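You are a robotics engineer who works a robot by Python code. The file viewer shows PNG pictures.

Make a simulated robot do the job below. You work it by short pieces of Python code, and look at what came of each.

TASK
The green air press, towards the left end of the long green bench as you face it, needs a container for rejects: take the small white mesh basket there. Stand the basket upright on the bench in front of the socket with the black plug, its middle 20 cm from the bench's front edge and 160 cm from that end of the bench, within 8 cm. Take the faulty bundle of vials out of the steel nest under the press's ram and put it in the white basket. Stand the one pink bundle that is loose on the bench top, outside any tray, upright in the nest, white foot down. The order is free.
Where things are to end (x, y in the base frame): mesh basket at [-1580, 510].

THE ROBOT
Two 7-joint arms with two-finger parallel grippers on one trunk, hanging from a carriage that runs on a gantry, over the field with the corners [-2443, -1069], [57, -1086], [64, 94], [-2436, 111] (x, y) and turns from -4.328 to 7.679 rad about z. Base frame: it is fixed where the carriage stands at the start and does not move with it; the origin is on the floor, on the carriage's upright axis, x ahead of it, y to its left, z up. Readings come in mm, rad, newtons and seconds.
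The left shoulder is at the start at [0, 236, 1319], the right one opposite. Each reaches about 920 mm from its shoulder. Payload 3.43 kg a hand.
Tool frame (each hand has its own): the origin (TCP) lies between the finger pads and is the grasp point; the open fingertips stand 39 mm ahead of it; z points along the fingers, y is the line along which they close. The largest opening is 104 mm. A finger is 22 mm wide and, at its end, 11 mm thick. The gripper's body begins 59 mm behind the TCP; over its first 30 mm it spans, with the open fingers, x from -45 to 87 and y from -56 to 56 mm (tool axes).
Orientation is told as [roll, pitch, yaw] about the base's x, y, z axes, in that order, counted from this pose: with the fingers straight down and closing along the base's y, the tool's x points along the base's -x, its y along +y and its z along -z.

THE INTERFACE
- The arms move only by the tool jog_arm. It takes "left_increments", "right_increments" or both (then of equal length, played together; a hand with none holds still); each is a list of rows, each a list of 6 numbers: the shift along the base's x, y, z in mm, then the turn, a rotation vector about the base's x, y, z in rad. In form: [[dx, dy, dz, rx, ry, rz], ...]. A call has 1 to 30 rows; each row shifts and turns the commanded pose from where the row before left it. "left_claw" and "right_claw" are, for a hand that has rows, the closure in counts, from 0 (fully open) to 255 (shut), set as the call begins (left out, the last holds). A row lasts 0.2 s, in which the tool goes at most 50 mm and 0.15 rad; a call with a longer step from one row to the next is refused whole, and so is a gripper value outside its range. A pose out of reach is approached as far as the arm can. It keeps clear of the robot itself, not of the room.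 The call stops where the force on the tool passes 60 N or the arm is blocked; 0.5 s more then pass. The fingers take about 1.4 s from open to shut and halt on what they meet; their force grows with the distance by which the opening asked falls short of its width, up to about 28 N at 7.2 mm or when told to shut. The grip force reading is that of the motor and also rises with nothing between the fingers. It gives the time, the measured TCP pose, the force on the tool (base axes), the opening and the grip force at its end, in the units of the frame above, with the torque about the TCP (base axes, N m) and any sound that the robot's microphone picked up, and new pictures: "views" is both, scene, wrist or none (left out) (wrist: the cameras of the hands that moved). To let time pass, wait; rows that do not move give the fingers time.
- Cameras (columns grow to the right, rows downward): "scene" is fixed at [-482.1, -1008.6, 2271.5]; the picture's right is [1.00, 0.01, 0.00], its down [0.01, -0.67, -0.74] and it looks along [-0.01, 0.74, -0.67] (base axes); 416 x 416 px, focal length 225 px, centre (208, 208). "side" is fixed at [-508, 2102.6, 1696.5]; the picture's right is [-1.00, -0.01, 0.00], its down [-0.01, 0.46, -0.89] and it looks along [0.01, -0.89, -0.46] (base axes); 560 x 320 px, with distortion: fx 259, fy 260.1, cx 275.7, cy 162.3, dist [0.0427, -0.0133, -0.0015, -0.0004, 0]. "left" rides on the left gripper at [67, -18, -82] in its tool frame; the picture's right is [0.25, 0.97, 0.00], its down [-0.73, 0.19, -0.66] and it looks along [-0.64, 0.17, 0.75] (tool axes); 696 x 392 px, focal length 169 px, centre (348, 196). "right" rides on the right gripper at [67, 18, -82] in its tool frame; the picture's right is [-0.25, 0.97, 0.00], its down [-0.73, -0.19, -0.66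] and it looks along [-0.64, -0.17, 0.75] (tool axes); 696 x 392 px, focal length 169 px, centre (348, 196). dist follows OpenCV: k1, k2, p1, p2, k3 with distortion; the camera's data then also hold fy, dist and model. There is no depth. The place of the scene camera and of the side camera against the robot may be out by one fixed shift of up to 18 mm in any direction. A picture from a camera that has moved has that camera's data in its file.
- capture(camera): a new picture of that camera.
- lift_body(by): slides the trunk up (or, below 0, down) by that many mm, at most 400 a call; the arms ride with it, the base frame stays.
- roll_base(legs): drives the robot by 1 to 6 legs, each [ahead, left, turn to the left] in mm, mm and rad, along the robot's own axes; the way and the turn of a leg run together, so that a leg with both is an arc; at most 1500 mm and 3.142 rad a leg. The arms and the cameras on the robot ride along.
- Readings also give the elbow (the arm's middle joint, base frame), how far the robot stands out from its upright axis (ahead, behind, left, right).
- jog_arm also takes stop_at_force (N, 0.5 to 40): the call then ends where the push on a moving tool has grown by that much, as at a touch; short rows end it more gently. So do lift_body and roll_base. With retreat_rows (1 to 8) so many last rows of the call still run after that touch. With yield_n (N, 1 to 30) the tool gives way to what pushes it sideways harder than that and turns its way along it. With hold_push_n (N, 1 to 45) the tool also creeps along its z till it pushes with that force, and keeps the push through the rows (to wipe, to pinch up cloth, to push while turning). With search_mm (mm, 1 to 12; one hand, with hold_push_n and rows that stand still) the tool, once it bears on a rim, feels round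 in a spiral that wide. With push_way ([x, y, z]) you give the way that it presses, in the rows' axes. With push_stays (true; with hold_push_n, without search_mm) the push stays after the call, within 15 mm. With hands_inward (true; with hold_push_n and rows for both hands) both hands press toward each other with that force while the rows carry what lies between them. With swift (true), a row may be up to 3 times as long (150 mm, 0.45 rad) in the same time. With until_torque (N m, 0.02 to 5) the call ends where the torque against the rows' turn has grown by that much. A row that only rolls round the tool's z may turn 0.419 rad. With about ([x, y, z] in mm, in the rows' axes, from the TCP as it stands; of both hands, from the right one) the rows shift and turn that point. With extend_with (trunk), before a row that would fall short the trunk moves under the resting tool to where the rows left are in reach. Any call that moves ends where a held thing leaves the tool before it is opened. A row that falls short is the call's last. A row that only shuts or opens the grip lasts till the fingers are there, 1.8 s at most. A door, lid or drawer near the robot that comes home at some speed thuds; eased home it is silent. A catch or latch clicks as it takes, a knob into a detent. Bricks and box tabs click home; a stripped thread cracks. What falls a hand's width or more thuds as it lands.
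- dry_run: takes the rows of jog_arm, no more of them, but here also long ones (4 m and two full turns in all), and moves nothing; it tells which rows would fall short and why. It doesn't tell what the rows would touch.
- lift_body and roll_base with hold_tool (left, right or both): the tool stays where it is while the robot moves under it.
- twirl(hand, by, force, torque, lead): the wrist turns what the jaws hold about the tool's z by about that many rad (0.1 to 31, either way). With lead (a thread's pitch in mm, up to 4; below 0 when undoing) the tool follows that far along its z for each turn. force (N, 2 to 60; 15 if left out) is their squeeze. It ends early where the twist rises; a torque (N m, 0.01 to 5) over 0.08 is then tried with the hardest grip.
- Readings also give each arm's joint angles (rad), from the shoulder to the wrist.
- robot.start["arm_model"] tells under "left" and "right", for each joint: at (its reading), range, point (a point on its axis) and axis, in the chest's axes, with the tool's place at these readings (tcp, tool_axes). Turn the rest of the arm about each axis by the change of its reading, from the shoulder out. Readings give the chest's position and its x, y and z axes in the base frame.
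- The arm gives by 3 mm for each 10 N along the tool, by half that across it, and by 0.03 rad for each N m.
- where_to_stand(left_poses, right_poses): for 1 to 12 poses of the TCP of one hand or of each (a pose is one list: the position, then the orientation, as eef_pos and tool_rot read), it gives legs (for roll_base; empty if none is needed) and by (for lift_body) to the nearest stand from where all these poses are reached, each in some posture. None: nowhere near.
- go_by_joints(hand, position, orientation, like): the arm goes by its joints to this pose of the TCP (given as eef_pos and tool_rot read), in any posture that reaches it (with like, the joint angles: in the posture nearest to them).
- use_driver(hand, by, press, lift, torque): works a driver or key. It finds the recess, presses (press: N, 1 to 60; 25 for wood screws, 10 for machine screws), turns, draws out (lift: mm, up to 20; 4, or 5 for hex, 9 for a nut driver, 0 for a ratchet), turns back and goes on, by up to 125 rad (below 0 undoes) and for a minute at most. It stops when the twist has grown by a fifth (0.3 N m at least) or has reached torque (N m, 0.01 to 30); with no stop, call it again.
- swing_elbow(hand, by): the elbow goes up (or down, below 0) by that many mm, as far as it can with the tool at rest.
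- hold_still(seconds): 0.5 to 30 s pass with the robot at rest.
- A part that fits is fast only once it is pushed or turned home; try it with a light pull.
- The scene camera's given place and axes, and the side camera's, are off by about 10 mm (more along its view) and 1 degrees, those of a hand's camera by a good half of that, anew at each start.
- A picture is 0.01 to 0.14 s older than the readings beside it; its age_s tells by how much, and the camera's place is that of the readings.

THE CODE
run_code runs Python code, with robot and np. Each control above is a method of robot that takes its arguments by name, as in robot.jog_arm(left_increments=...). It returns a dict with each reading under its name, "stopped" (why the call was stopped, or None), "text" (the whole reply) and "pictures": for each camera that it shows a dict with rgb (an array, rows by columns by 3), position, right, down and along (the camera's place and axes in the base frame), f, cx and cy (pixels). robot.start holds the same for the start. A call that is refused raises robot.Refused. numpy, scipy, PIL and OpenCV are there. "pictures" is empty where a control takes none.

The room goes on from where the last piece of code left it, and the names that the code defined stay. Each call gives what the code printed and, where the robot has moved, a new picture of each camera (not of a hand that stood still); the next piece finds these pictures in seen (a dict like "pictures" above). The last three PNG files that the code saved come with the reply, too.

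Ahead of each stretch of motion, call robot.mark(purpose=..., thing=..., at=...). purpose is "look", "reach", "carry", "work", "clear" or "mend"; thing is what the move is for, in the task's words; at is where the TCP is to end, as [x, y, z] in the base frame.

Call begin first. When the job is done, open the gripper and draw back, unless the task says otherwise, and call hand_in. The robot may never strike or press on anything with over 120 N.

Request:
begin()

```text
The code runs in /workdir/runs/start0.
clock: 0.0
left_eef_pos: [328.3, 345.4, 1028.7]
left_tool_rot: [0.001, 0.0, 0.001]
left_wrist_force: [0.2, 0.9, -0.2]
left_moment: [-0.01, -0.02, 0.02]
left_opening: 104.0
left_grip_force: 0.1
left_joint angles: [0.323, -0.864, 1.433, 1.491, 1.847, 2.861, 1.525]
left_elbow: [-3.3, 236.0, 1097.5]
right_eef_pos: [402.5, 1.0, 1084.3]
right_tool_rot: [0.0, -0.001, 0.0]
right_wrist_force: [-0.8, -0.1, -0.1]
right_moment: [0.0, 0.01, -0.01]
right_opening: 103.9
right_grip_force: 0.0
right_joint angles: [-0.532, -0.302, 1.59, 0.773, 1.847, 2.861, 2.379]
right_elbow: [101.0, -178.6, 1155.5]
trunk travel left (down, up): [-332.0, 308.0]
robot x, y, heading: [1.1, 0.7, 0.007]
stands out: [466.0, 203.0, 411.0, 338.0]
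chest position: [-0.5, -0.0, 1318.6]
chest axes: [[1.0, 0.0, 0.0], [0.0, 1.0, 0.0], [0.0, 0.0, 1.0]]
at 0 s; pictures: scene, right, left, side
```

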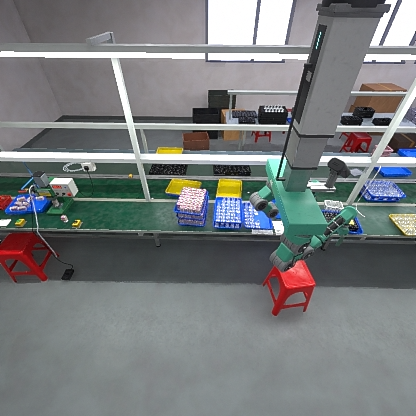

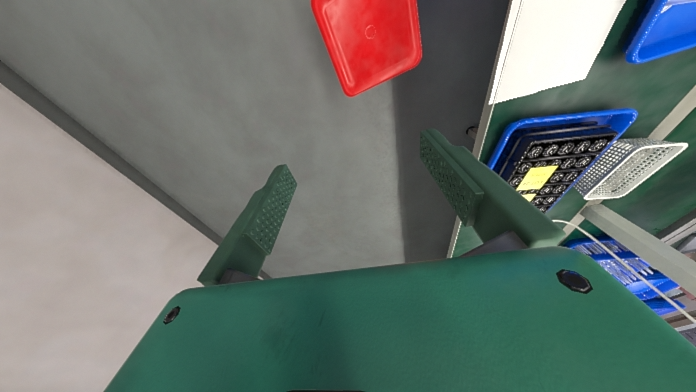

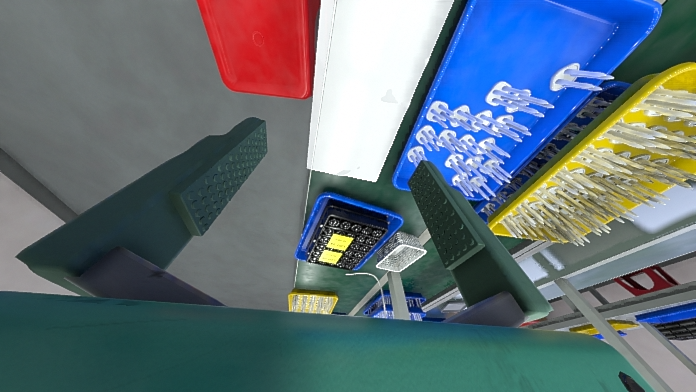

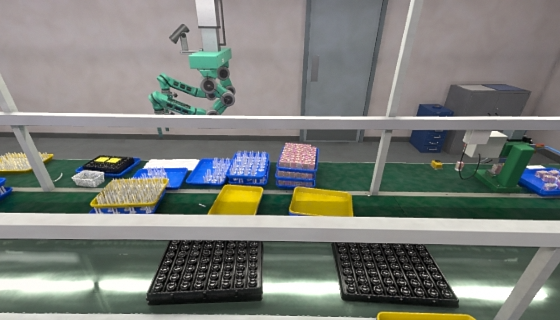

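```python
from PIL import Image
import cv2
S=robot.start
print(S.keys())
for k,v in S.items():
    if k not in('pictures','text'): print(k,v)
for k,p in S['pictures'].items():
    print(k,{a:(b if a!='rgb' else b.shape) for a,b in p.items()})
def crop(p,x0,y0,x1,y1,s,name,grid=0):
    im=Image.fromarray(p['rgb'] if isinstance(p,dict) else p).crop((x0,y0,x1,y1))
    im=im.resize((int((x1-x0)*s),int((y1-y0)*s)),Image.BICUBIC)
    if grid:
        from PIL import ImageDraw
        d=ImageDraw.Draw(im)
        for x in range((x0//grid+1)*grid,x1,grid):
            X=(x-x0)*s; d.line([(X,0),(X,8)],fill=(255,255,0)); d.text((X+2,8),str(x),fill=(255,255,0))
            for y in range((y0//grid+1)*grid,y1,grid):
                Y=(y-y0)*s; d.point([(X,Y),(X+1,Y),(X-1,Y),(X,Y+1),(X,Y-1)],fill=(255,0,255))
        for y in range((y0//grid+1)*grid,y1,grid):
            Y=(y-y0)*s; d.line([(0,Y),(8,Y)],fill=(255,255,0)); d.text((10,Y-4),str(y),fill=(255,255,0))
    im.save(name)
P0=S['pictures']
crop(P0['scene'],0,140,140,260,8,'a.png',10)
crop(P0['side'],400,110,560,210,7,'b.png',10)
crop(P0['side'],30,130,220,230,6,'c.png',10)
```

```text
dict_keys(['stopped', 'text', 'clock', 'left_eef_pos', 'left_tool_rot', 'left_wrist_force', 'left_moment', 'left_opening', 'left_grip_force', 'left_joint angles', 'left_elbow', 'right_eef_pos', 'right_tool_rot', 'right_wrist_force', 'right_moment', 'right_opening', 'right_grip_force', 'right_joint angles', 'right_elbow', 'trunk travel left (down, up)', 'robot x, y, heading', 'stands out', 'chest position', 'chest axes', 'pictures', 'arm_model'])
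stopped None
clock 0.0
left_eef_pos [328.3, 345.4, 1028.7]
left_tool_rot [0.001, 0.0, 0.001]
left_wrist_force [0.2, 0.9, -0.2]
left_moment [-0.01, -0.02, 0.02]
left_opening 104.0
left_grip_force 0.1
left_joint angles [0.323, -0.864, 1.433, 1.491, 1.847, 2.861, 1.525]
left_elbow [-3.3, 236.0, 1097.5]
right_eef_pos [402.5, 1.0, 1084.3]
right_tool_rot [0.0, -0.001, 0.0]
right_wrist_force [-0.8, -0.1, -0.1]
right_moment [0.0, 0.01, -0.01]
right_opening 103.9
right_grip_force 0.0
right_joint angles [-0.532, -0.302, 1.59, 0.773, 1.847, 2.861, 2.379]
right_elbow [101.0, -178.6, 1155.5]
trunk travel left (down, up) [-332.0, 308.0]
robot x, y, heading [1.1, 0.7, 0.007]
stands out [466.0, 203.0, 411.0, 338.0]
chest position [-0.5, -0.0, 1318.6]
chest axes [[1.0, 0.0, 0.0], [0.0, 1.0, 0.0], [0.0, 0.0, 1.0]]
arm_model {'left': {'at': [0.32201, -0.86394, 1.43309, 1.49103, 1.84691, 2.8599, 1.52489], 'range': [[-1.8675, 1.8675], [-1.15192, 2.16421], [-0.45379, 1.65806], [0.03491, 2.56563], [-2.86234, 2.86234], [-2.86234, 2.86234], [-3.00197, 3.00197]], 'point': [[0.0, 235.9, 102.8], [0.0, 235.9, 0.0], [-116.6, 197.0, -105.0], [-4.0, 234.6, -221.0], [113.6, 273.8, -197.5], [328.0, 345.4, -77.1], [328.0, 345.4, -147.1]], 'axis': [[0.0, 0.0, 1.0], [0.3165, -0.9486, 0.0], [0.3165, -0.9486, 0.0], [0.3165, -0.9486, 0.0], [-0.8372, -0.2793, -0.4701], [-0.865, -0.0397, 0.5002], [0.0, 0.0, 1.0]], 'slides': [False, False, False, False, False, False, False], 'tcp': [328.0, 345.4, -291.6], 'tool_axes': [[-1.0, 0.0, 0.0], [0.0, 1.0, 0.0], [0.0, 0.0, -1.0]]}, 'right': {'at': [-0.53163, -0.30247, 1.58965, 0.77318, 1.84708, 2.86007, 2.37871], 'range': [[-1.8675, 1.8675], [-1.15192, 2.16421], [-0.45379, 1.65806], [0.03491, 2.56563], [-2.86234, 2.86234], [-2.86234, 2.86234], [-3.00197, 3.00197]], 'point':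 [[0.0, -235.9, 102.8], [0.0, -235.9, 0.0], [-41.5, -260.3, -154.3], [101.4, -176.3, -163.6], [208.2, -113.4, -140.0], [403.0, 1.1, -19.6], [403.1, 1.1, -89.6]], 'axis': [[0.0, 0.0, -1.0], [0.507, -0.862, 0.0], [0.507, -0.862, 0.0], [0.507, -0.862, 0.0], [0.7607, 0.4474, 0.4703], [0.5984, 0.626, -0.5], [0.0001, 0.0002, -1.0]], 'slides': [False, False, False, False, False, False, False], 'tcp': [403.1, 1.2, -234.1], 'tool_axes': [[-1.0, 0.0, -0.0001], [0.0, 1.0, 0.0002], [0.0001, 0.0002, -1.0]]}}
scene {'position': array([ -482.1, -1008.6,  2271.5]), 'right': array([1.    , 0.0078, 0.    ]), 'down': array([ 0.0053, -0.6732, -0.7395]), 'along': array([-0.0058,  0.7395, -0.6732]), 'f': 225.1, 'cx': 208.0, 'cy': 208.0, 'age_s': 0.031, 'rgb': (416, 416, 3)}
right {'position': array([ 336.3,   20. , 1166.9]), 'right': array([ 2.522e-01,  9.677e-01, -1.000e-04]), 'down': array([ 0.7302, -0.1903,  0.6563]), 'along': array([ 0.635 , -0.1656, -0.7545]), 'f': 168.6, 'cx': 348.0, 'cy': 196.0, 'age_s': 0.043, 'rgb': (392, 696, 3)}
left {'position': array([ 261.8,  327.6, 1108.9]), 'right': array([-0.2529,  0.9675,  0.0013]), 'down': array([0.7293, 0.1898, 0.6574]), 'along': array([ 0.6358,  0.1672, -0.7536]), 'f': 168.6, 'cx': 348.0, 'cy': 196.0, 'age_s': 0.038, 'rgb': (392, 696, 3)}
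side {'position': array([-508. , 2102.6, 1696.5]), 'right': array([-0.9999, -0.0132,  0.    ]), 'down': array([-0.0061,  0.4634, -0.8861]), 'along': array([ 0.0117, -0.8861, -0.4634]), 'f': 259.0, 'cx': 275.7, 'cy': 162.3, 'fy': 260.1, 'dist': array([ 0.0427, -0.0133, -0.0015, -0.0004,  0.    ]), 'model': 'radial', 'age_s': 0.096, 'rgb': (320, 560, 3)}
at 0 s; pictures: a.png, b.png, c.png
```

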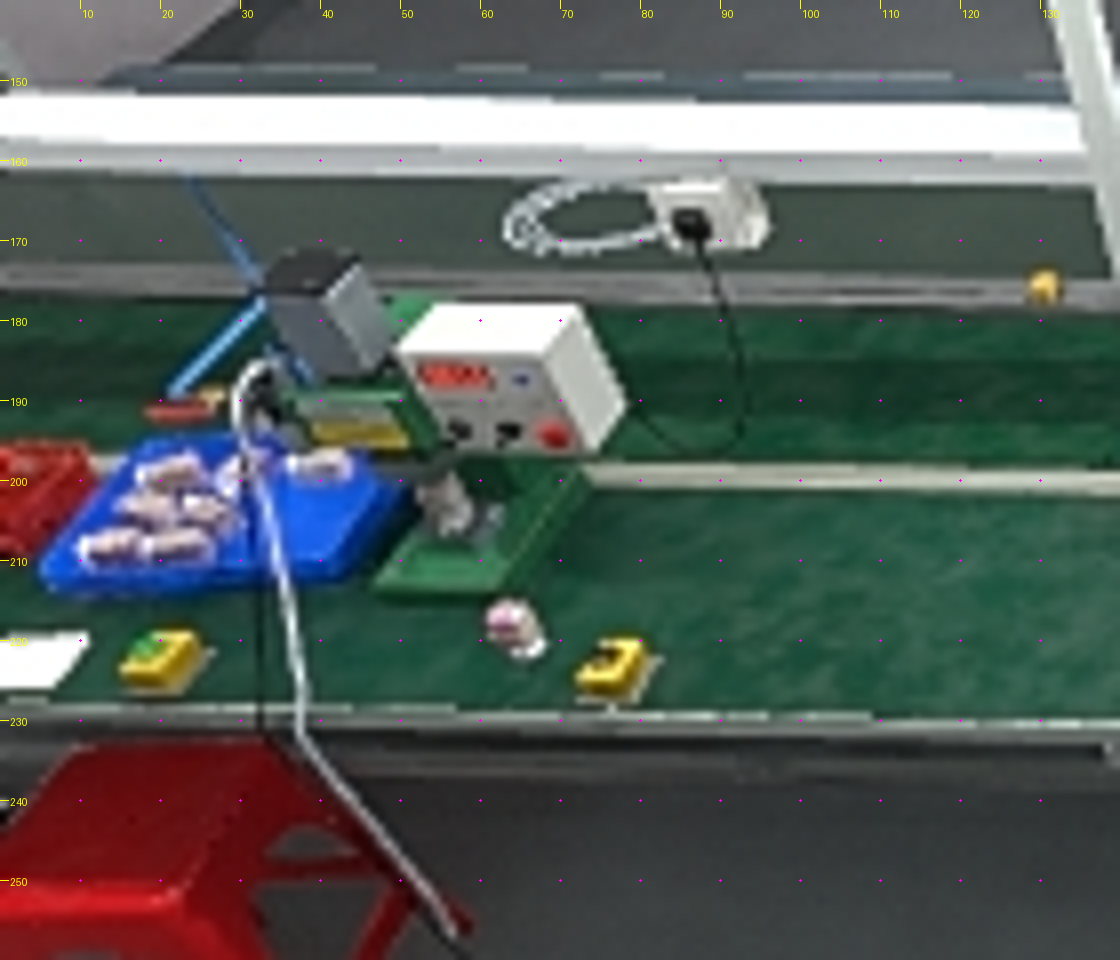

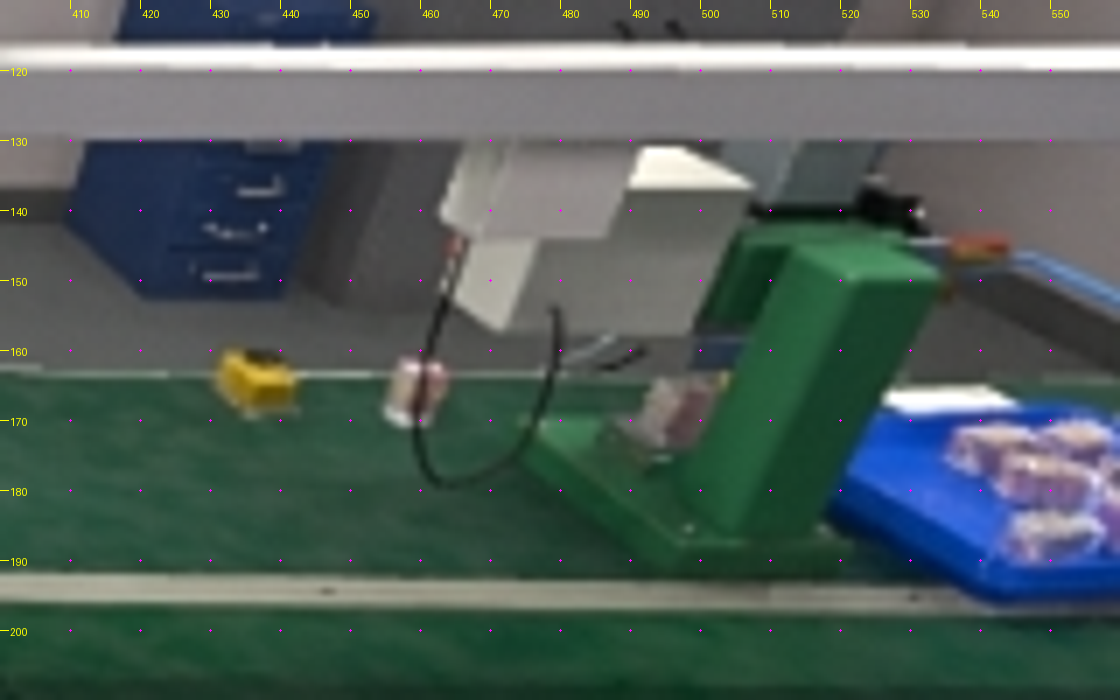

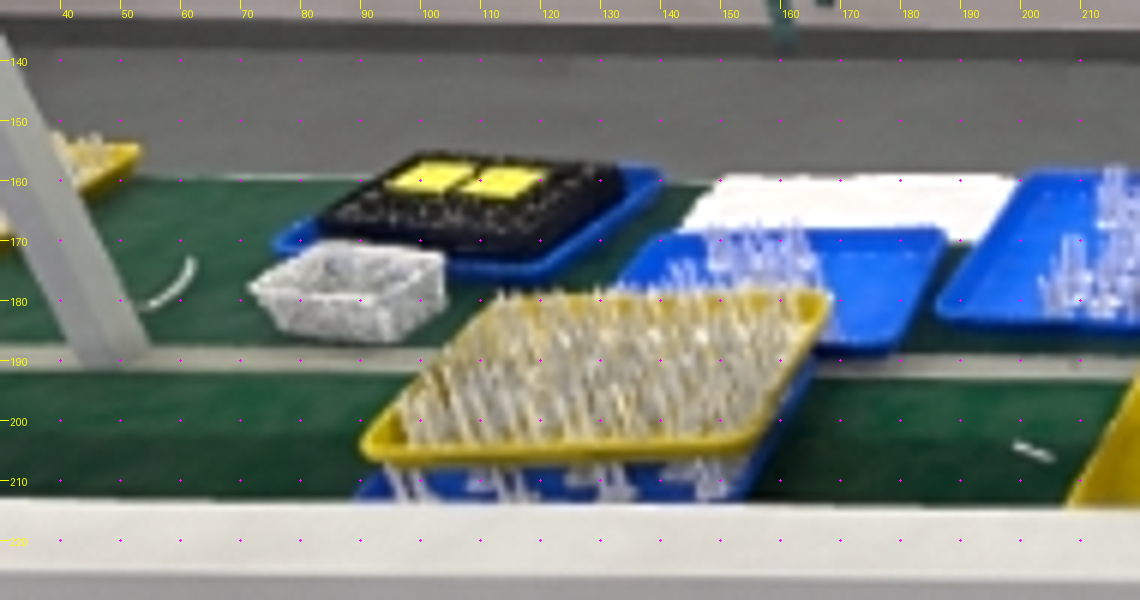

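```python
def ray(p,u,v):
    if 'dist' in p and p.get('dist') is not None:
        K=np.array([[p['f'],0,p['cx']],[0,p['fy'],p['cy']],[0,0,1]])
        xy=cv2.undistortPoints(np.array([[[u,v]]],float),K,np.array(p['dist'],float))[0,0]
    else: xy=np.array([(u-p['cx'])/p['f'],(v-p['cy'])/p['f']])
    d=xy[0]*np.array(p['right'])+xy[1]*np.array(p['down'])+np.array(p['along'])
    return np.array(p['position'],float),d/np.linalg.norm(d)
def onz(p,u,v,z):
    o,d=ray(p,u,v); return o+d*(z-o[2])/d[2]
def ony(p,u,v,y):
    o,d=ray(p,u,v); return o+d*(y-o[1])/d[1]
def onx(p,u,v,x):
    o,d=ray(p,u,v); return o+d*(x-o[0])/d[0]
def tri(*obs):
    A=np.zeros((3,3));b=np.zeros(3);R=[]
    for p,u,v in obs:
        o,d=ray(p,u,v);M=np.eye(3)-np.outer(d,d);A+=M;b+=M@o;R.append((o,M))
    X=np.linalg.solve(A,b)
    return X.round(1),[round(float(np.linalg.norm(M@(X-o))),1) for o,M in R]
def proj(p,X):
    X=np.atleast_2d(np.array(X,float))-np.array(p['position'])
    z=X@np.array(p['along']);x=X@np.array(p['right'])/z;y=X@np.array(p['down'])/z
    if 'dist' in p and p.get('dist') is not None:
        k1,k2,p1,p2,k3=p['dist'];r2=x*x+y*y;c=1+k1*r2+k2*r2**2+k3*r2**3
        x,y=x*c+2*p1*x*y+p2*(r2+2*x*x),y*c+p1*(r2+2*y*y)+2*p2*x*y
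    return np.stack([p['cx']+p['f']*x,p['cy']+p.get('fy',p['f'])*y],-1)
np.set_printoptions(suppress=True,precision=3,linewidth=160)
crop(P0['right'],540,100,696,240,7,'a.png',10)
crop(P0['left'],350,210,450,300,10,'b.png',10)
crop(P0['scene'],240,120,416,320,5,'c.png',10)
```

```text
at 0 s; pictures: a.png, b.png, c.png
```

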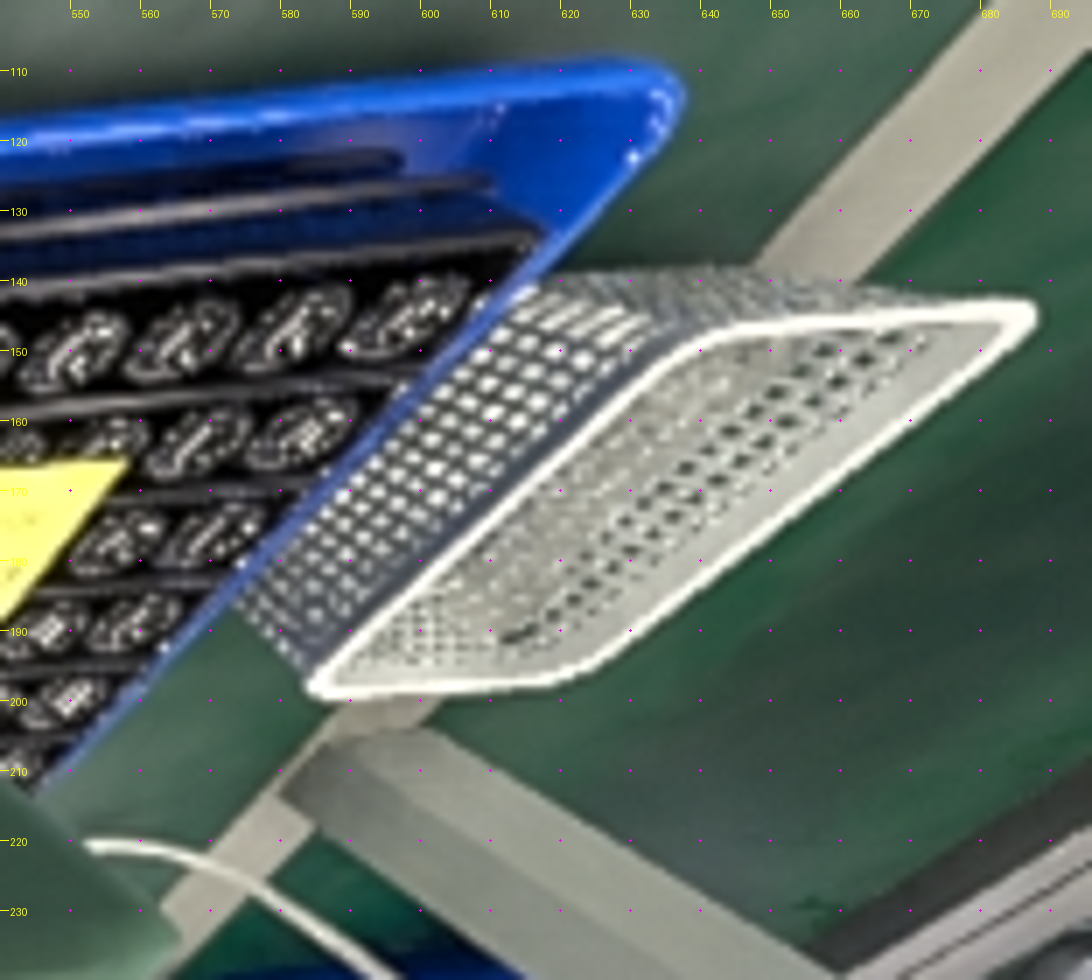

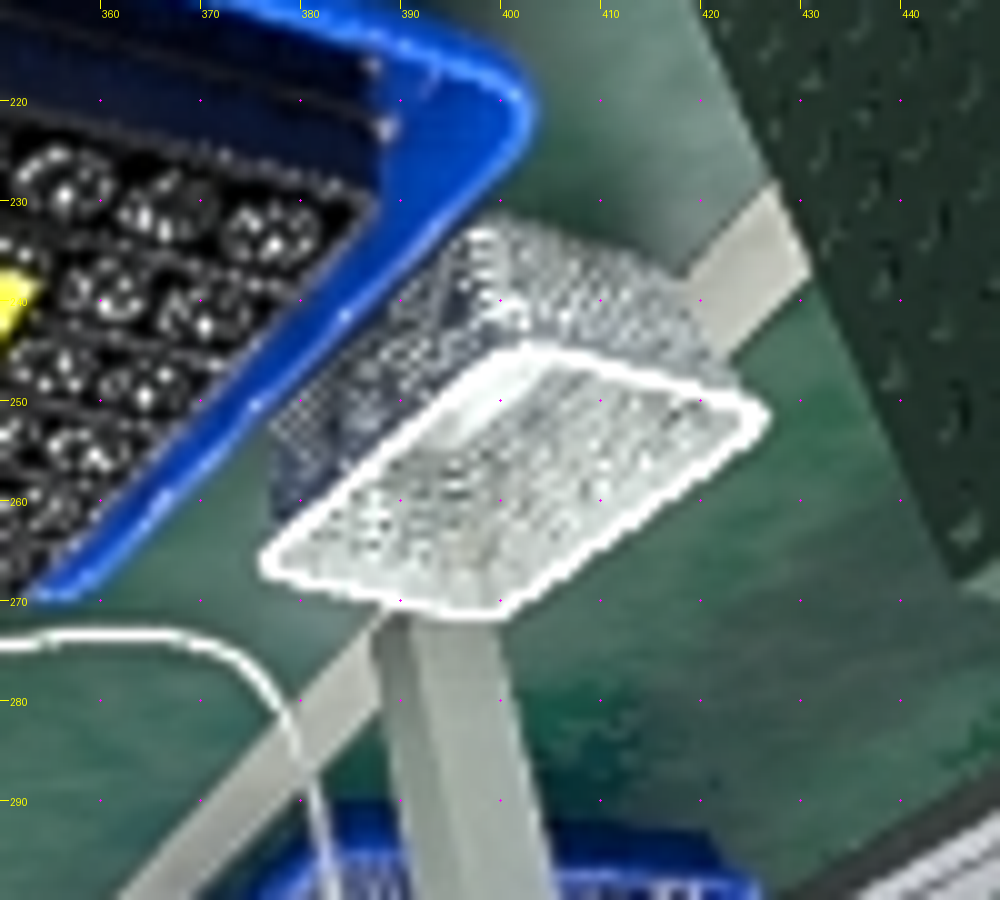

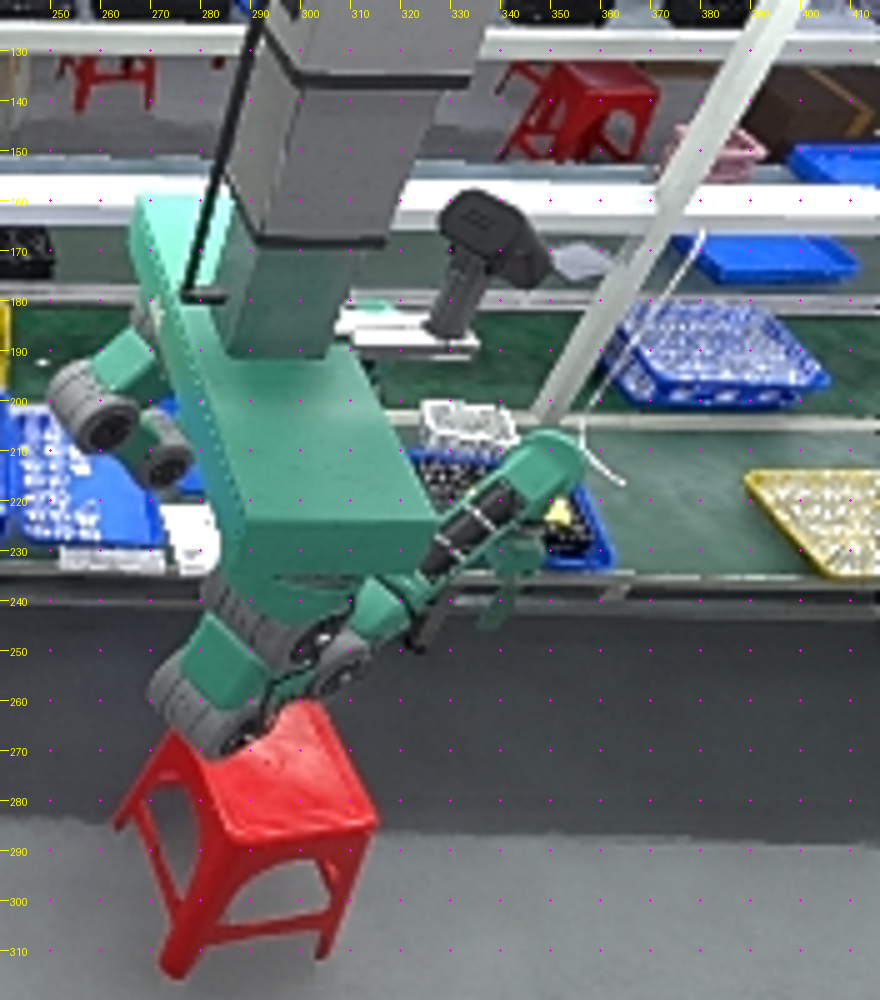

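```python
R_,L_,Sc,Si=P0['right'],P0['left'],P0['scene'],P0['side']
for n,r,l,s in [('A',(640,148),(401.5,244.8),(103.5,172)),('B',(686.5,144.5),(425.5,251.5),(94,179)),('C',(621,196.5),(399,271.3),(72,177.5)),('D',(585,198.5),(376.5,266.5),(83.5,170.5))]:
    print(n,tri((R_,*r),(L_,*l)),tri((R_,*r),(L_,*l),(Si,*s)))
print('paper corner',tri((R_,490,104),(L_,307,168),(Si,149,159.5)))
print('paper corner2',tri((R_,586,78),(L_,377,182)))
print('post foot',tri((Sc,348,204),(Si,48,190)))
print('post2 foot',tri((Sc,148,200),(Si,374,194)))
print('yellow btn',tri((Sc,76.5,223),(Si,436.5,163.5)))
print('pink top',tri((Sc,63.5,217),(Si,460,162.5)),'foot',tri((Sc,66,220.5),(Si,458,169.5)))
print('nest bundle top',tri((Sc,54.5,201),(Si,497,165)))
print('press base fr',tri((Sc,62.5,213.5),(Si,474.5,170)))
print('box top fr-right',tri((Sc,66.5,184),(Si,470,131)))
print('box top back right',tri((Sc,72.3,178.3),(Si,479,137)))
print('box bottom back right',tri((Sc,78.3,190.5),(Si,472,157.3)))
for u,v in [(20,229),(100,230),(200,232.5),(380,235)]:
    print('edge',onz(Sc,u,v,760))
crop(Sc,0,20,416,250,3,'a.png',20)
crop(Si,0,0,560,320,2.4,'b.png',20)
```

```text
A (array([656.9, 600.3, 818.2]), [0.5, 0.5]) (array([654.8, 596.3, 823.1]), [2.8, 2.6, 4.7])
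B (array([673.1, 692.8, 817.5]), [0.7, 0.7]) (array([665.8, 682.9, 824.1]), [2.5, 2.6, 1.1])
C (array([824.3, 673.7, 816.2]), [0.6, 0.6]) (array([815.2, 664.9, 822.6]), [2.4, 2.8, 1.8])
D (array([801.3, 573.9, 821.1]), [0.4, 0.4]) (array([801.9, 573.8, 822.3]), [1.7, 1.0, 2.7])
paper corner (array([499.8, 291. , 764.3]), [1.8, 7.6, 7.9])
paper corner2 (array([495.6, 466.9, 758. ]), [2.5, 2.5])
post foot (array([934.1, 725.6, 764.3]), [7.1, 7.1])
post2 foot (array([-1106.8,   750.3,   773.9]), [5.7, 5.7])
yellow btn (array([-1670.1,   388. ,   802.3]), [8.6, 8.6])
pink top (array([-1797.4,   432.8,   833.9]), [7.0, 7.0]) foot (array([-1798.4,   438.8,   781.5]), [8.4, 8.4])
nest bundle top (array([-1923.3,   578.8,   895.3]), [10.3, 10.3])
press base fr (array([-1854.3,   504.5,   811.6]), [3.6, 3.6])
box top fr-right (array([-1701.1,   546. ,  1115.7]), [11.0, 11.0])
box top back right (array([-1695. ,   637.3,  1112.1]), [10.1, 10.1])
box bottom back right (array([-1697.5,   639.3,   977.1]), [6.6, 6.6])
edge [-2193.793   356.253   760.   ]
edge [-1465.61    349.795   760.   ]
edge [-563.849  326.947  760.   ]
edge [1023.528  310.092  760.   ]
at 0 s; pictures: a.png, b.png
```

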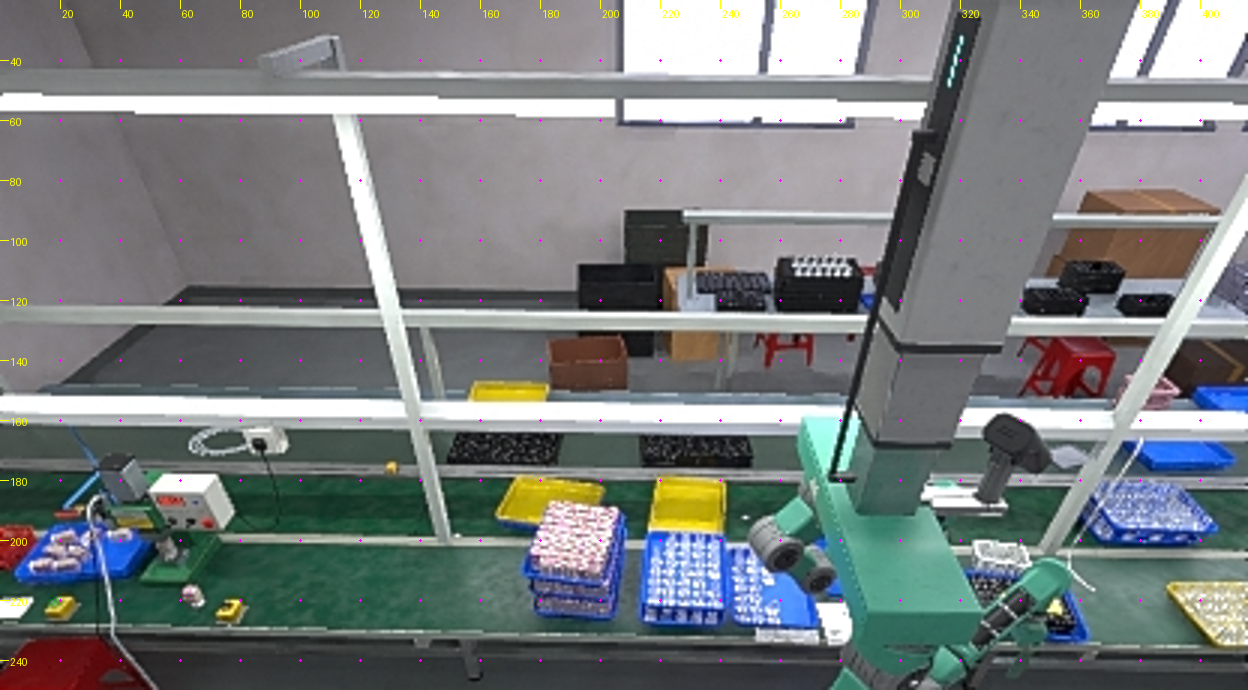

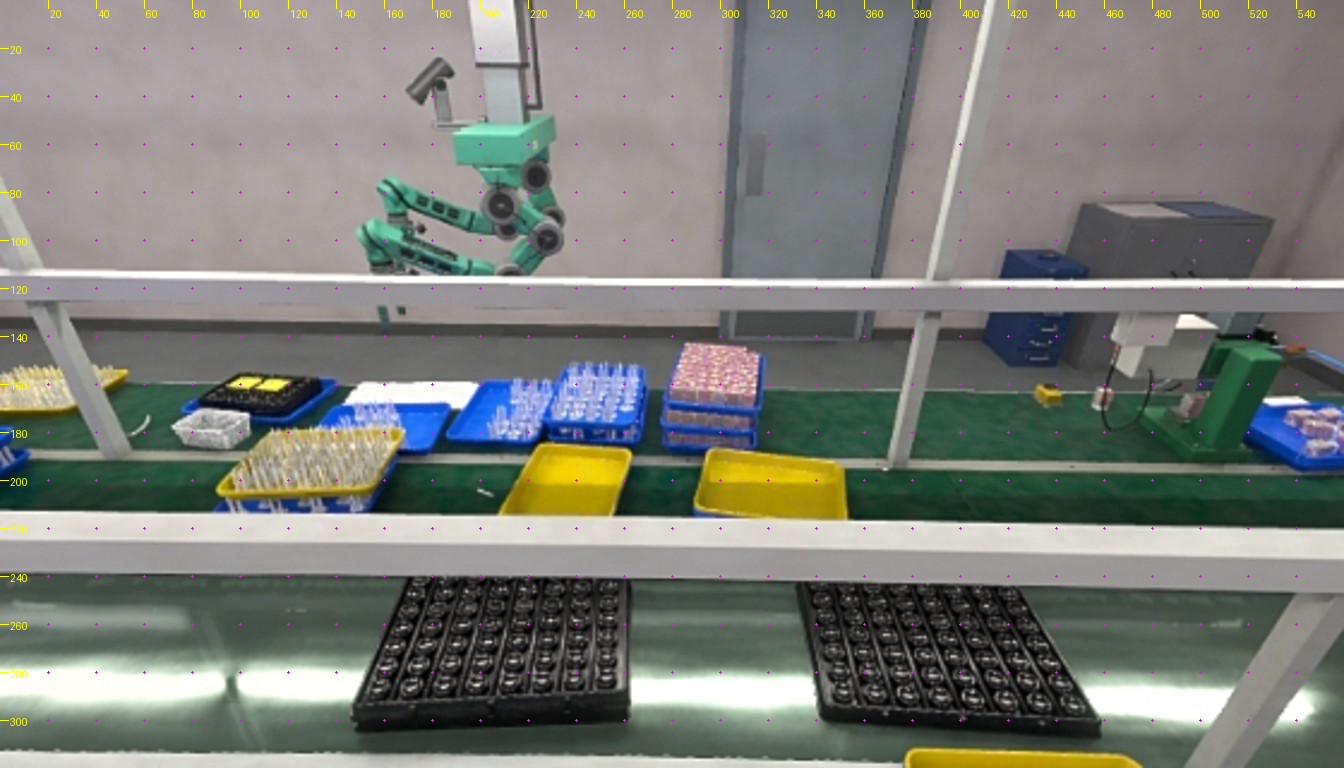

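```python
from scipy.spatial.transform import Rotation as Rot
from scipy.optimize import least_squares
print('rail',ony(Sc,200,154,750),ony(Sc,200,163.5,715),ony(Si,280,115,715),ony(Si,280,127.5,755))
print('lamp',ony(Sc,200,50,500),ony(Sc,110,33,740),onx(Sc,88,42,-1107))
print('pink stack',tri((Sc,177,211),(Si,311,144)),tri((Sc,200,212),(Si,285,143.5)),tri((Sc,206.5,189),(Si,279.5,163)),tri((Sc,183,187.5),(Si,313.5,165)))
print('blue stack',tri((Sc,240,222),(Si,236,151.5)),tri((Sc,215,222),(Si,266,151.5)))
# pads in tool frame (left cam)
def Rm(rpy): return Rot.from_euler('xyz',rpy).as_matrix()@np.diag([-1,1,-1.])
def rpy_of(R): return Rot.from_matrix(R@np.diag([-1,1,-1.])).as_euler('xyz')
tl=dict(position=np.array([67,-18,-82.]),right=np.array([.2522,.9677,0]),down=np.array([-.7302,.1903,-.6563]),along=np.array([-.635,.1656,.7545]),f=168.6,cx=348,cy=196)
for uv in [(265,121),(267,152),(200,236),(180,196),(20,260)]: print(uv,ony(tl,*uv,-52))
for uv in [(422,160),(409,181),(447,268),(478,246),(552,312)]: print(uv,ony(tl,*uv,52))
AM=S['arm_model']
def fk(hand,q,base=(0,0,0),cz=1318.6):
    m=AM[hand];R=np.eye(3);t=np.zeros(3);pts=[]
    for i in range(7):
        p=np.array(m['point'][i]);a=np.array(m['axis'][i]);a=a/np.linalg.norm(a)
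        pts.append(R@p+t)
        Ri=Rot.from_rotvec(a*(q[i]-m['at'][i])).as_matrix()
        t=R@(p-Ri@p)+t;R=R@Ri
    tcp=R@np.array(m['tcp'])+t;Rt=R@np.array(m['tool_axes']).T
    B=Rot.from_euler('z',base[2]).as_matrix();o=np.array([base[0],base[1],cz])
    return B@tcp+o,B@Rt,np.array(pts)@B.T+o
def ik(hand,pos,R,q0,base,cz,w=0.5):
    rg=np.array(AM[hand]['range']);q0=np.clip(np.array(q0,float),rg[:,0]+1e-3,rg[:,1]-1e-3)
    def f(q):
        p,Rt,_=fk(hand,q,base,cz)
        return np.r_[p-pos,200*Rot.from_matrix(Rt@R.T).as_rotvec(),w*(q-q0)]
    r=least_squares(f,q0,bounds=(rg[:,0],rg[:,1]))
    return r.x,np.linalg.norm(r.fun[:6])
print(fk('left',S['left_joint angles']))
for h,pose in [('right',[730,587,830,0,0,1.42]),('right',[730,587,830,0,0,-0.15]),('right',[662,646,830,0,0,1.42]),('left',[730,587,830,0,0,-0.15]),('left',[662,646,830,0,0,1.42])]:
    r=robot.where_to_stand(**{h+'_poses':[pose]});print(h,pose,r['text'])
```

```text
rail [-565.296  750.    1303.482] [-565.854  715.    1230.18 ] [-513.398  715.    1263.785] [-513.789  755.    1206.19 ]
lamp [-538.199  500.    2079.602] [-1100.312   740.     2135.04 ] [-1107.      409.493  2124.307]
pink stack (array([-748.1,  394.9,  954.5]), [10.3, 10.3]) (array([-556.8,  388.5,  952.7]), [4.6, 4.6]) (array([-511.3,  702. ,  959.4]), [1.4, 1.4]) (array([-726.9,  721.1,  959.2]), [9.2, 9.2])
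blue stack (array([-202.2,  357.6,  869.4]), [13.2, 13.2]) (array([-422.3,  351.7,  870.5]), [9.9, 9.9])
(265, 121) [ 29.656 -52.      7.973]
(267, 152) [ 11.894 -52.      8.197]
(200, 236) [ 12.191 -52.    -50.125]
(180, 196) [ 29.269 -52.    -49.88 ]
(20, 260) [ 38.001 -52.    -71.553]
(422, 160) [20.088 52.    31.925]
(409, 181) [-0.194 52.    32.081]
(447, 268) [ -1.596  52.    -41.273]
(478, 246) [ 19.492  52.    -41.521]
(552, 312) [ 27.3    52.    -67.548]
(array([ 327.872,  345.493, 1026.927]), array([[-1.   , -0.002, -0.   ],
       [-0.002,  1.   , -0.001],
       [ 0.   , -0.001, -1.   ]]), array([[   0.   ,  235.9  , 1421.4  ],
       [   0.   ,  235.9  , 1318.6  ],
       [-116.567,  196.883, 1213.607],
       [  -4.021,  234.589, 1097.59 ],
       [ 113.544,  273.906, 1121.067],
       [ 327.894,  345.725, 1241.427],
       [ 327.886,  345.649, 1171.427]]))
right [730, 587, 830, 0, 0, 1.42] legs: [[64.3, 90.9, 0.0], [0.0, 0.0, 1.571]]
by: -200.0
right [730, 587, 830, 0, 0, -0.15] legs: [[64.3, 90.9, 0.0], [0.0, 0.0, 1.571]]
by: -200.0
right [662, 646, 830, 0, 0, 1.42] legs: [[64.3, 90.9, 0.0], [0.0, 0.0, 1.571]]
by: -200.0
left [730, 587, 830, 0, 0, -0.15] legs: [[64.3, 90.9, 0.0], [0.0, 0.0, -0.524]]
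by: -200.0
left [662, 646, 830, 0, 0, 1.42] legs: [[64.3, 90.9, 0.0], [0.0, 0.0, -0.524]]
by: -200.0
at 0 s; pictures: scene, side
```

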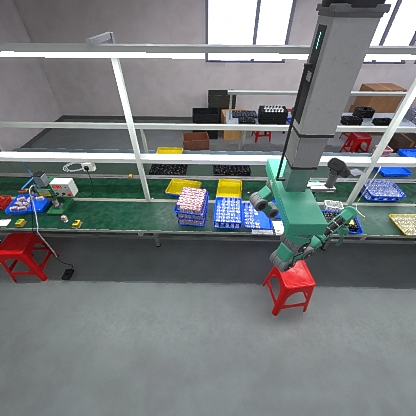

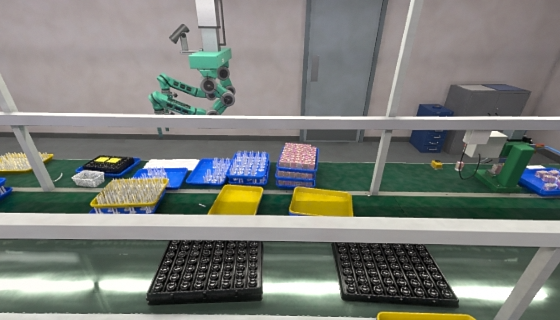

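```python
crop(R_,180,150,320,300,7,'a.png',10)
crop(R_,410,120,570,260,7,'b.png',10)
crop(L_,150,100,500,290,4,'c.png',10)
```

```text
at 0 s; pictures: a.png, b.png, c.png
```

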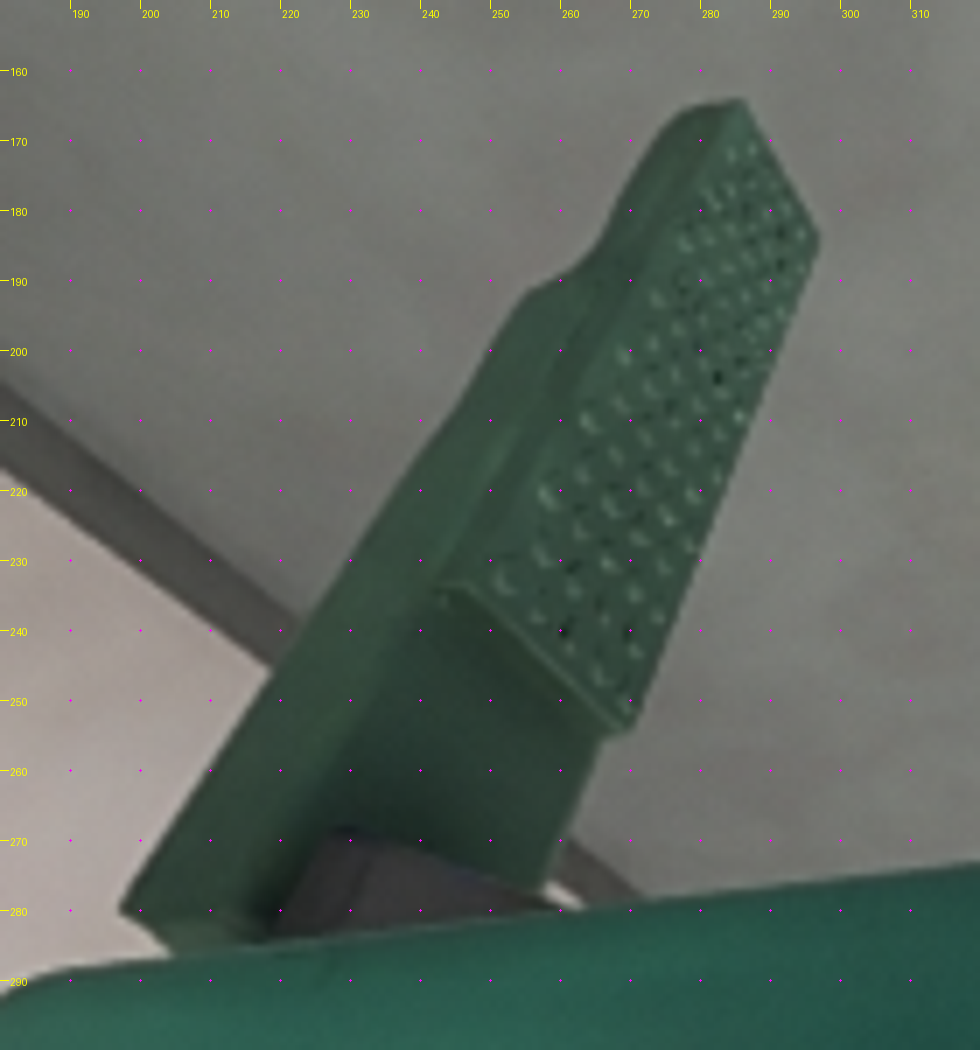

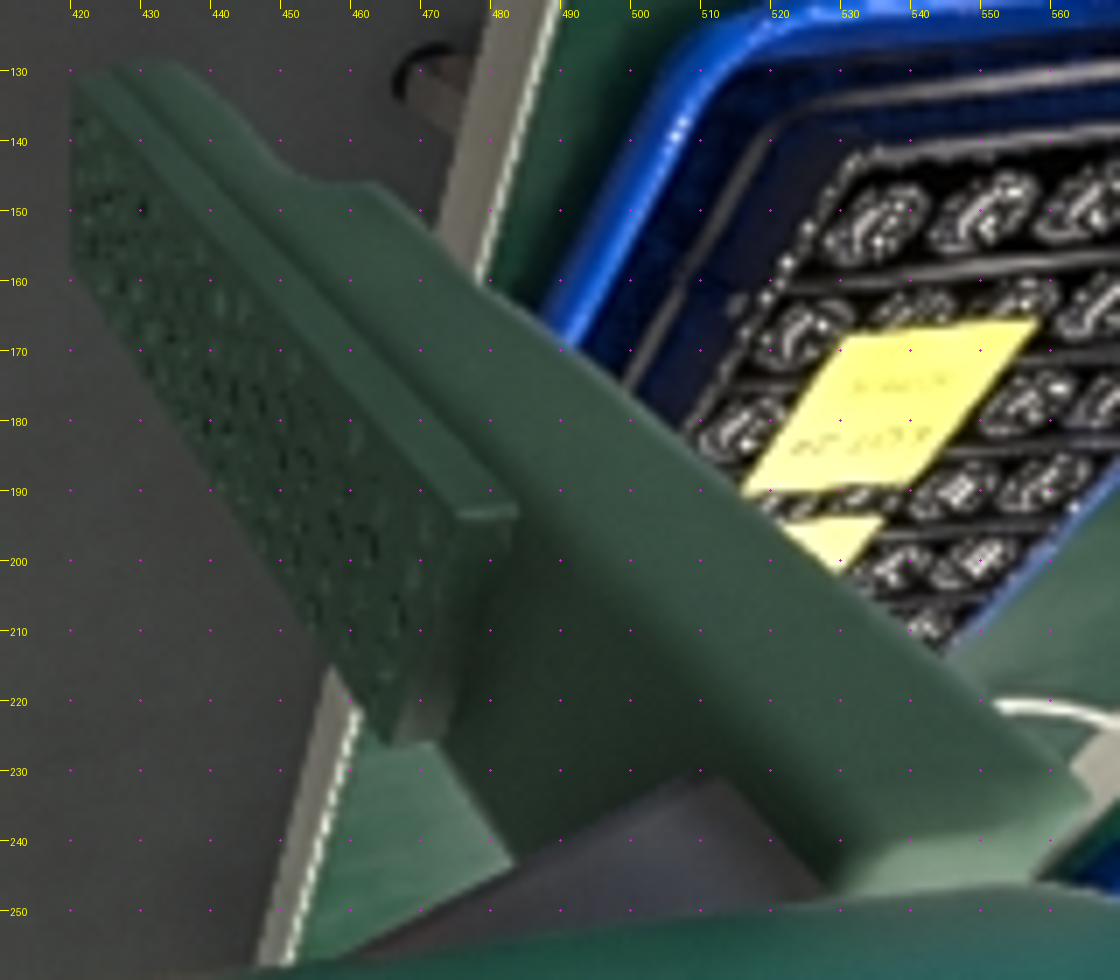

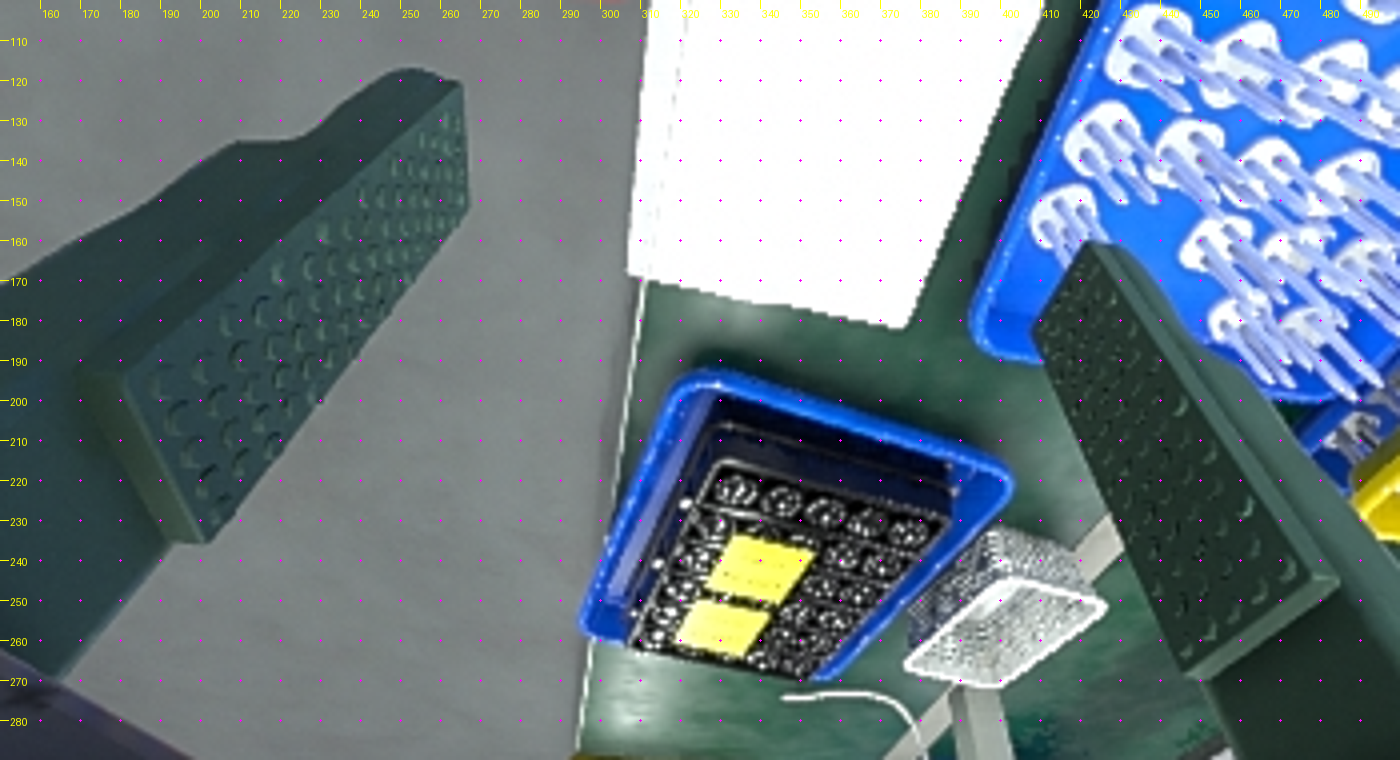

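```python
def cam_in_tool(p,pos,rpy):
    R=Rm(rpy);return R.T@(np.array(p['position'])-np.array(pos)),R.T@np.stack([p['right'],p['down'],p['along']],1)
NOM={h:cam_in_tool(P0[h],S[h+'_eef_pos'],S[h+'_tool_rot']) for h in('left','right')}
print(NOM)
# order: finger y-: tip x+, tip x-, back x-, back x+ ; finger y+: same
obs={'right':[(286,163.8),(297.3,184),(270,254.5),(246.5,233.3),(420.2,131.5),(420,157),(465.8,226.8),(475.3,193.7)],
     'left':[(265.3,120.5),(267.3,152),(200.5,236.2),(180.3,194.5),(422,159.8),(408,182),(446.5,269),(478.5,245.3)]}
def padpts(w,zt,zb,yy=52):
    return np.array([[sx*w,sy*yy,z] for sy in(-1,1) for sx,z in((1,zt),(-1,zt),(-1,zb),(1,zb))])
def mk(t,R): return dict(position=t,right=R[:,0],down=R[:,1],along=R[:,2],f=168.6,cx=348,cy=196)
def res(x):
    out=[]
    for i,h in enumerate(('left','right')):
        d=x[6*i:6*i+6];t,R=NOM[h]
        c=mk(t+R@d[:3],R@Rot.from_rotvec(d[3:]).as_matrix())
        out+=list(((proj(c,padpts(*x[12:16]))-np.array(obs[h]))/0.5).ravel())
        out+=list(d[:3]/np.array([5,5,15]))+list(d[3:]/0.01)
    out+=[(x[13]-39)/0.7,(x[15]-52)/0.5]
    return np.array(out)
r=least_squares(res,np.r_[np.zeros(12),10,39,-28,52]);print(r.x,r.cost);print(r.fun)
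CAL={'left':r.x[:6].copy(),'right':r.x[6:12].copy()}
def fix(p,h):
    R=np.stack([p['right'],p['down'],p['along']],1);d=CAL[h]
    c=mk(np.array(p['position'])+R@d[:3],R@Rot.from_rotvec(d[3:]).as_matrix());c['rgb']=p['rgb'];return c
Rf,Lf=fix(R_,'right'),fix(L_,'left')
for n,r,l,s in [('A',(640,148),(401.5,244.8),(103.5,172)),('B',(686.5,144.5),(425.5,251.5),(94,179)),('C',(621,196.5),(399,271.3),(72,177.5)),('D',(585,198.5),(376.5,266.5),(83.5,170.5))]:
    print(n,tri((Rf,*r),(Lf,*l)),tri((Rf,*r),(Lf,*l),(Si,*s)))
print('paper corner',tri((Rf,490,104),(Lf,307,168)))
print('paper corner2',tri((Rf,586,78),(Lf,377,182)))
print('note',tri((Rf,558.5,165.5),(Lf,353.5,238.5)))
print('tray corner',tri((Rf,636,111),(Lf,402.5,219.5)))
```

```text
{'left': (array([ 66.518, -17.653, -80.218]), array([[ 0.252, -0.729, -0.636],
       [ 0.968,  0.19 ,  0.166],
       [-0.   , -0.657,  0.754]])), 'right': (array([ 66.117,  19.   , -82.666]), array([[-0.252, -0.731, -0.634],
       [ 0.968, -0.19 , -0.166],
       [ 0.   , -0.656,  0.755]]))}
[  1.738   1.289  19.3     0.001  -0.      0.001  -3.693   0.607   3.618   0.003  -0.006  -0.004  10.329  38.987 -29.117  52.046] 7.565830964554571
[ 0.522  0.068  0.178 -0.805  1.248 -0.659 -1.133  0.749 -0.485 -0.192 -0.624  1.523 -0.426 -0.122  0.71  -0.436  0.348  0.258  1.287  0.08  -0.045  0.084
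 -0.148  0.276 -0.023 -0.164 -0.991  0.26   0.779  0.098  0.49  -0.49  -0.036  0.399 -0.37  -0.764  0.169  0.4   -0.739  0.121  0.241  0.319 -0.628 -0.376
 -0.019  0.092]
A (array([661.4, 599.4, 808.6]), [2.0, 2.0]) (array([656.8, 591.7, 817.7]), [5.7, 4.1, 7.8])
B (array([675.6, 688.4, 809.4]), [2.0, 2.0]) (array([668.3, 677.3, 818.1]), [4.4, 3.4, 4.2])
C (array([831.4, 674.7, 804. ]), [1.5, 1.5]) (array([817.6, 660.5, 815.8]), [5.0, 5.3, 6.0])
D (array([810.6, 576.9, 807.7]), [1.3, 1.3]) (array([803.9, 570.2, 816. ]), [4.6, 4.1, 6.9])
paper corner (array([503.6, 292.5, 749.9]), [0.9, 0.9])
paper corner2 (array([501.5, 468.5, 747.5]), [1.4, 1.4])
note (array([671.2, 452.8, 805.4]), [1.7, 1.7])
tray corner (array([584.3, 572. , 779.1]), [2.5, 2.5])
at 0 s; pictures: none, as the robot has not moved
```

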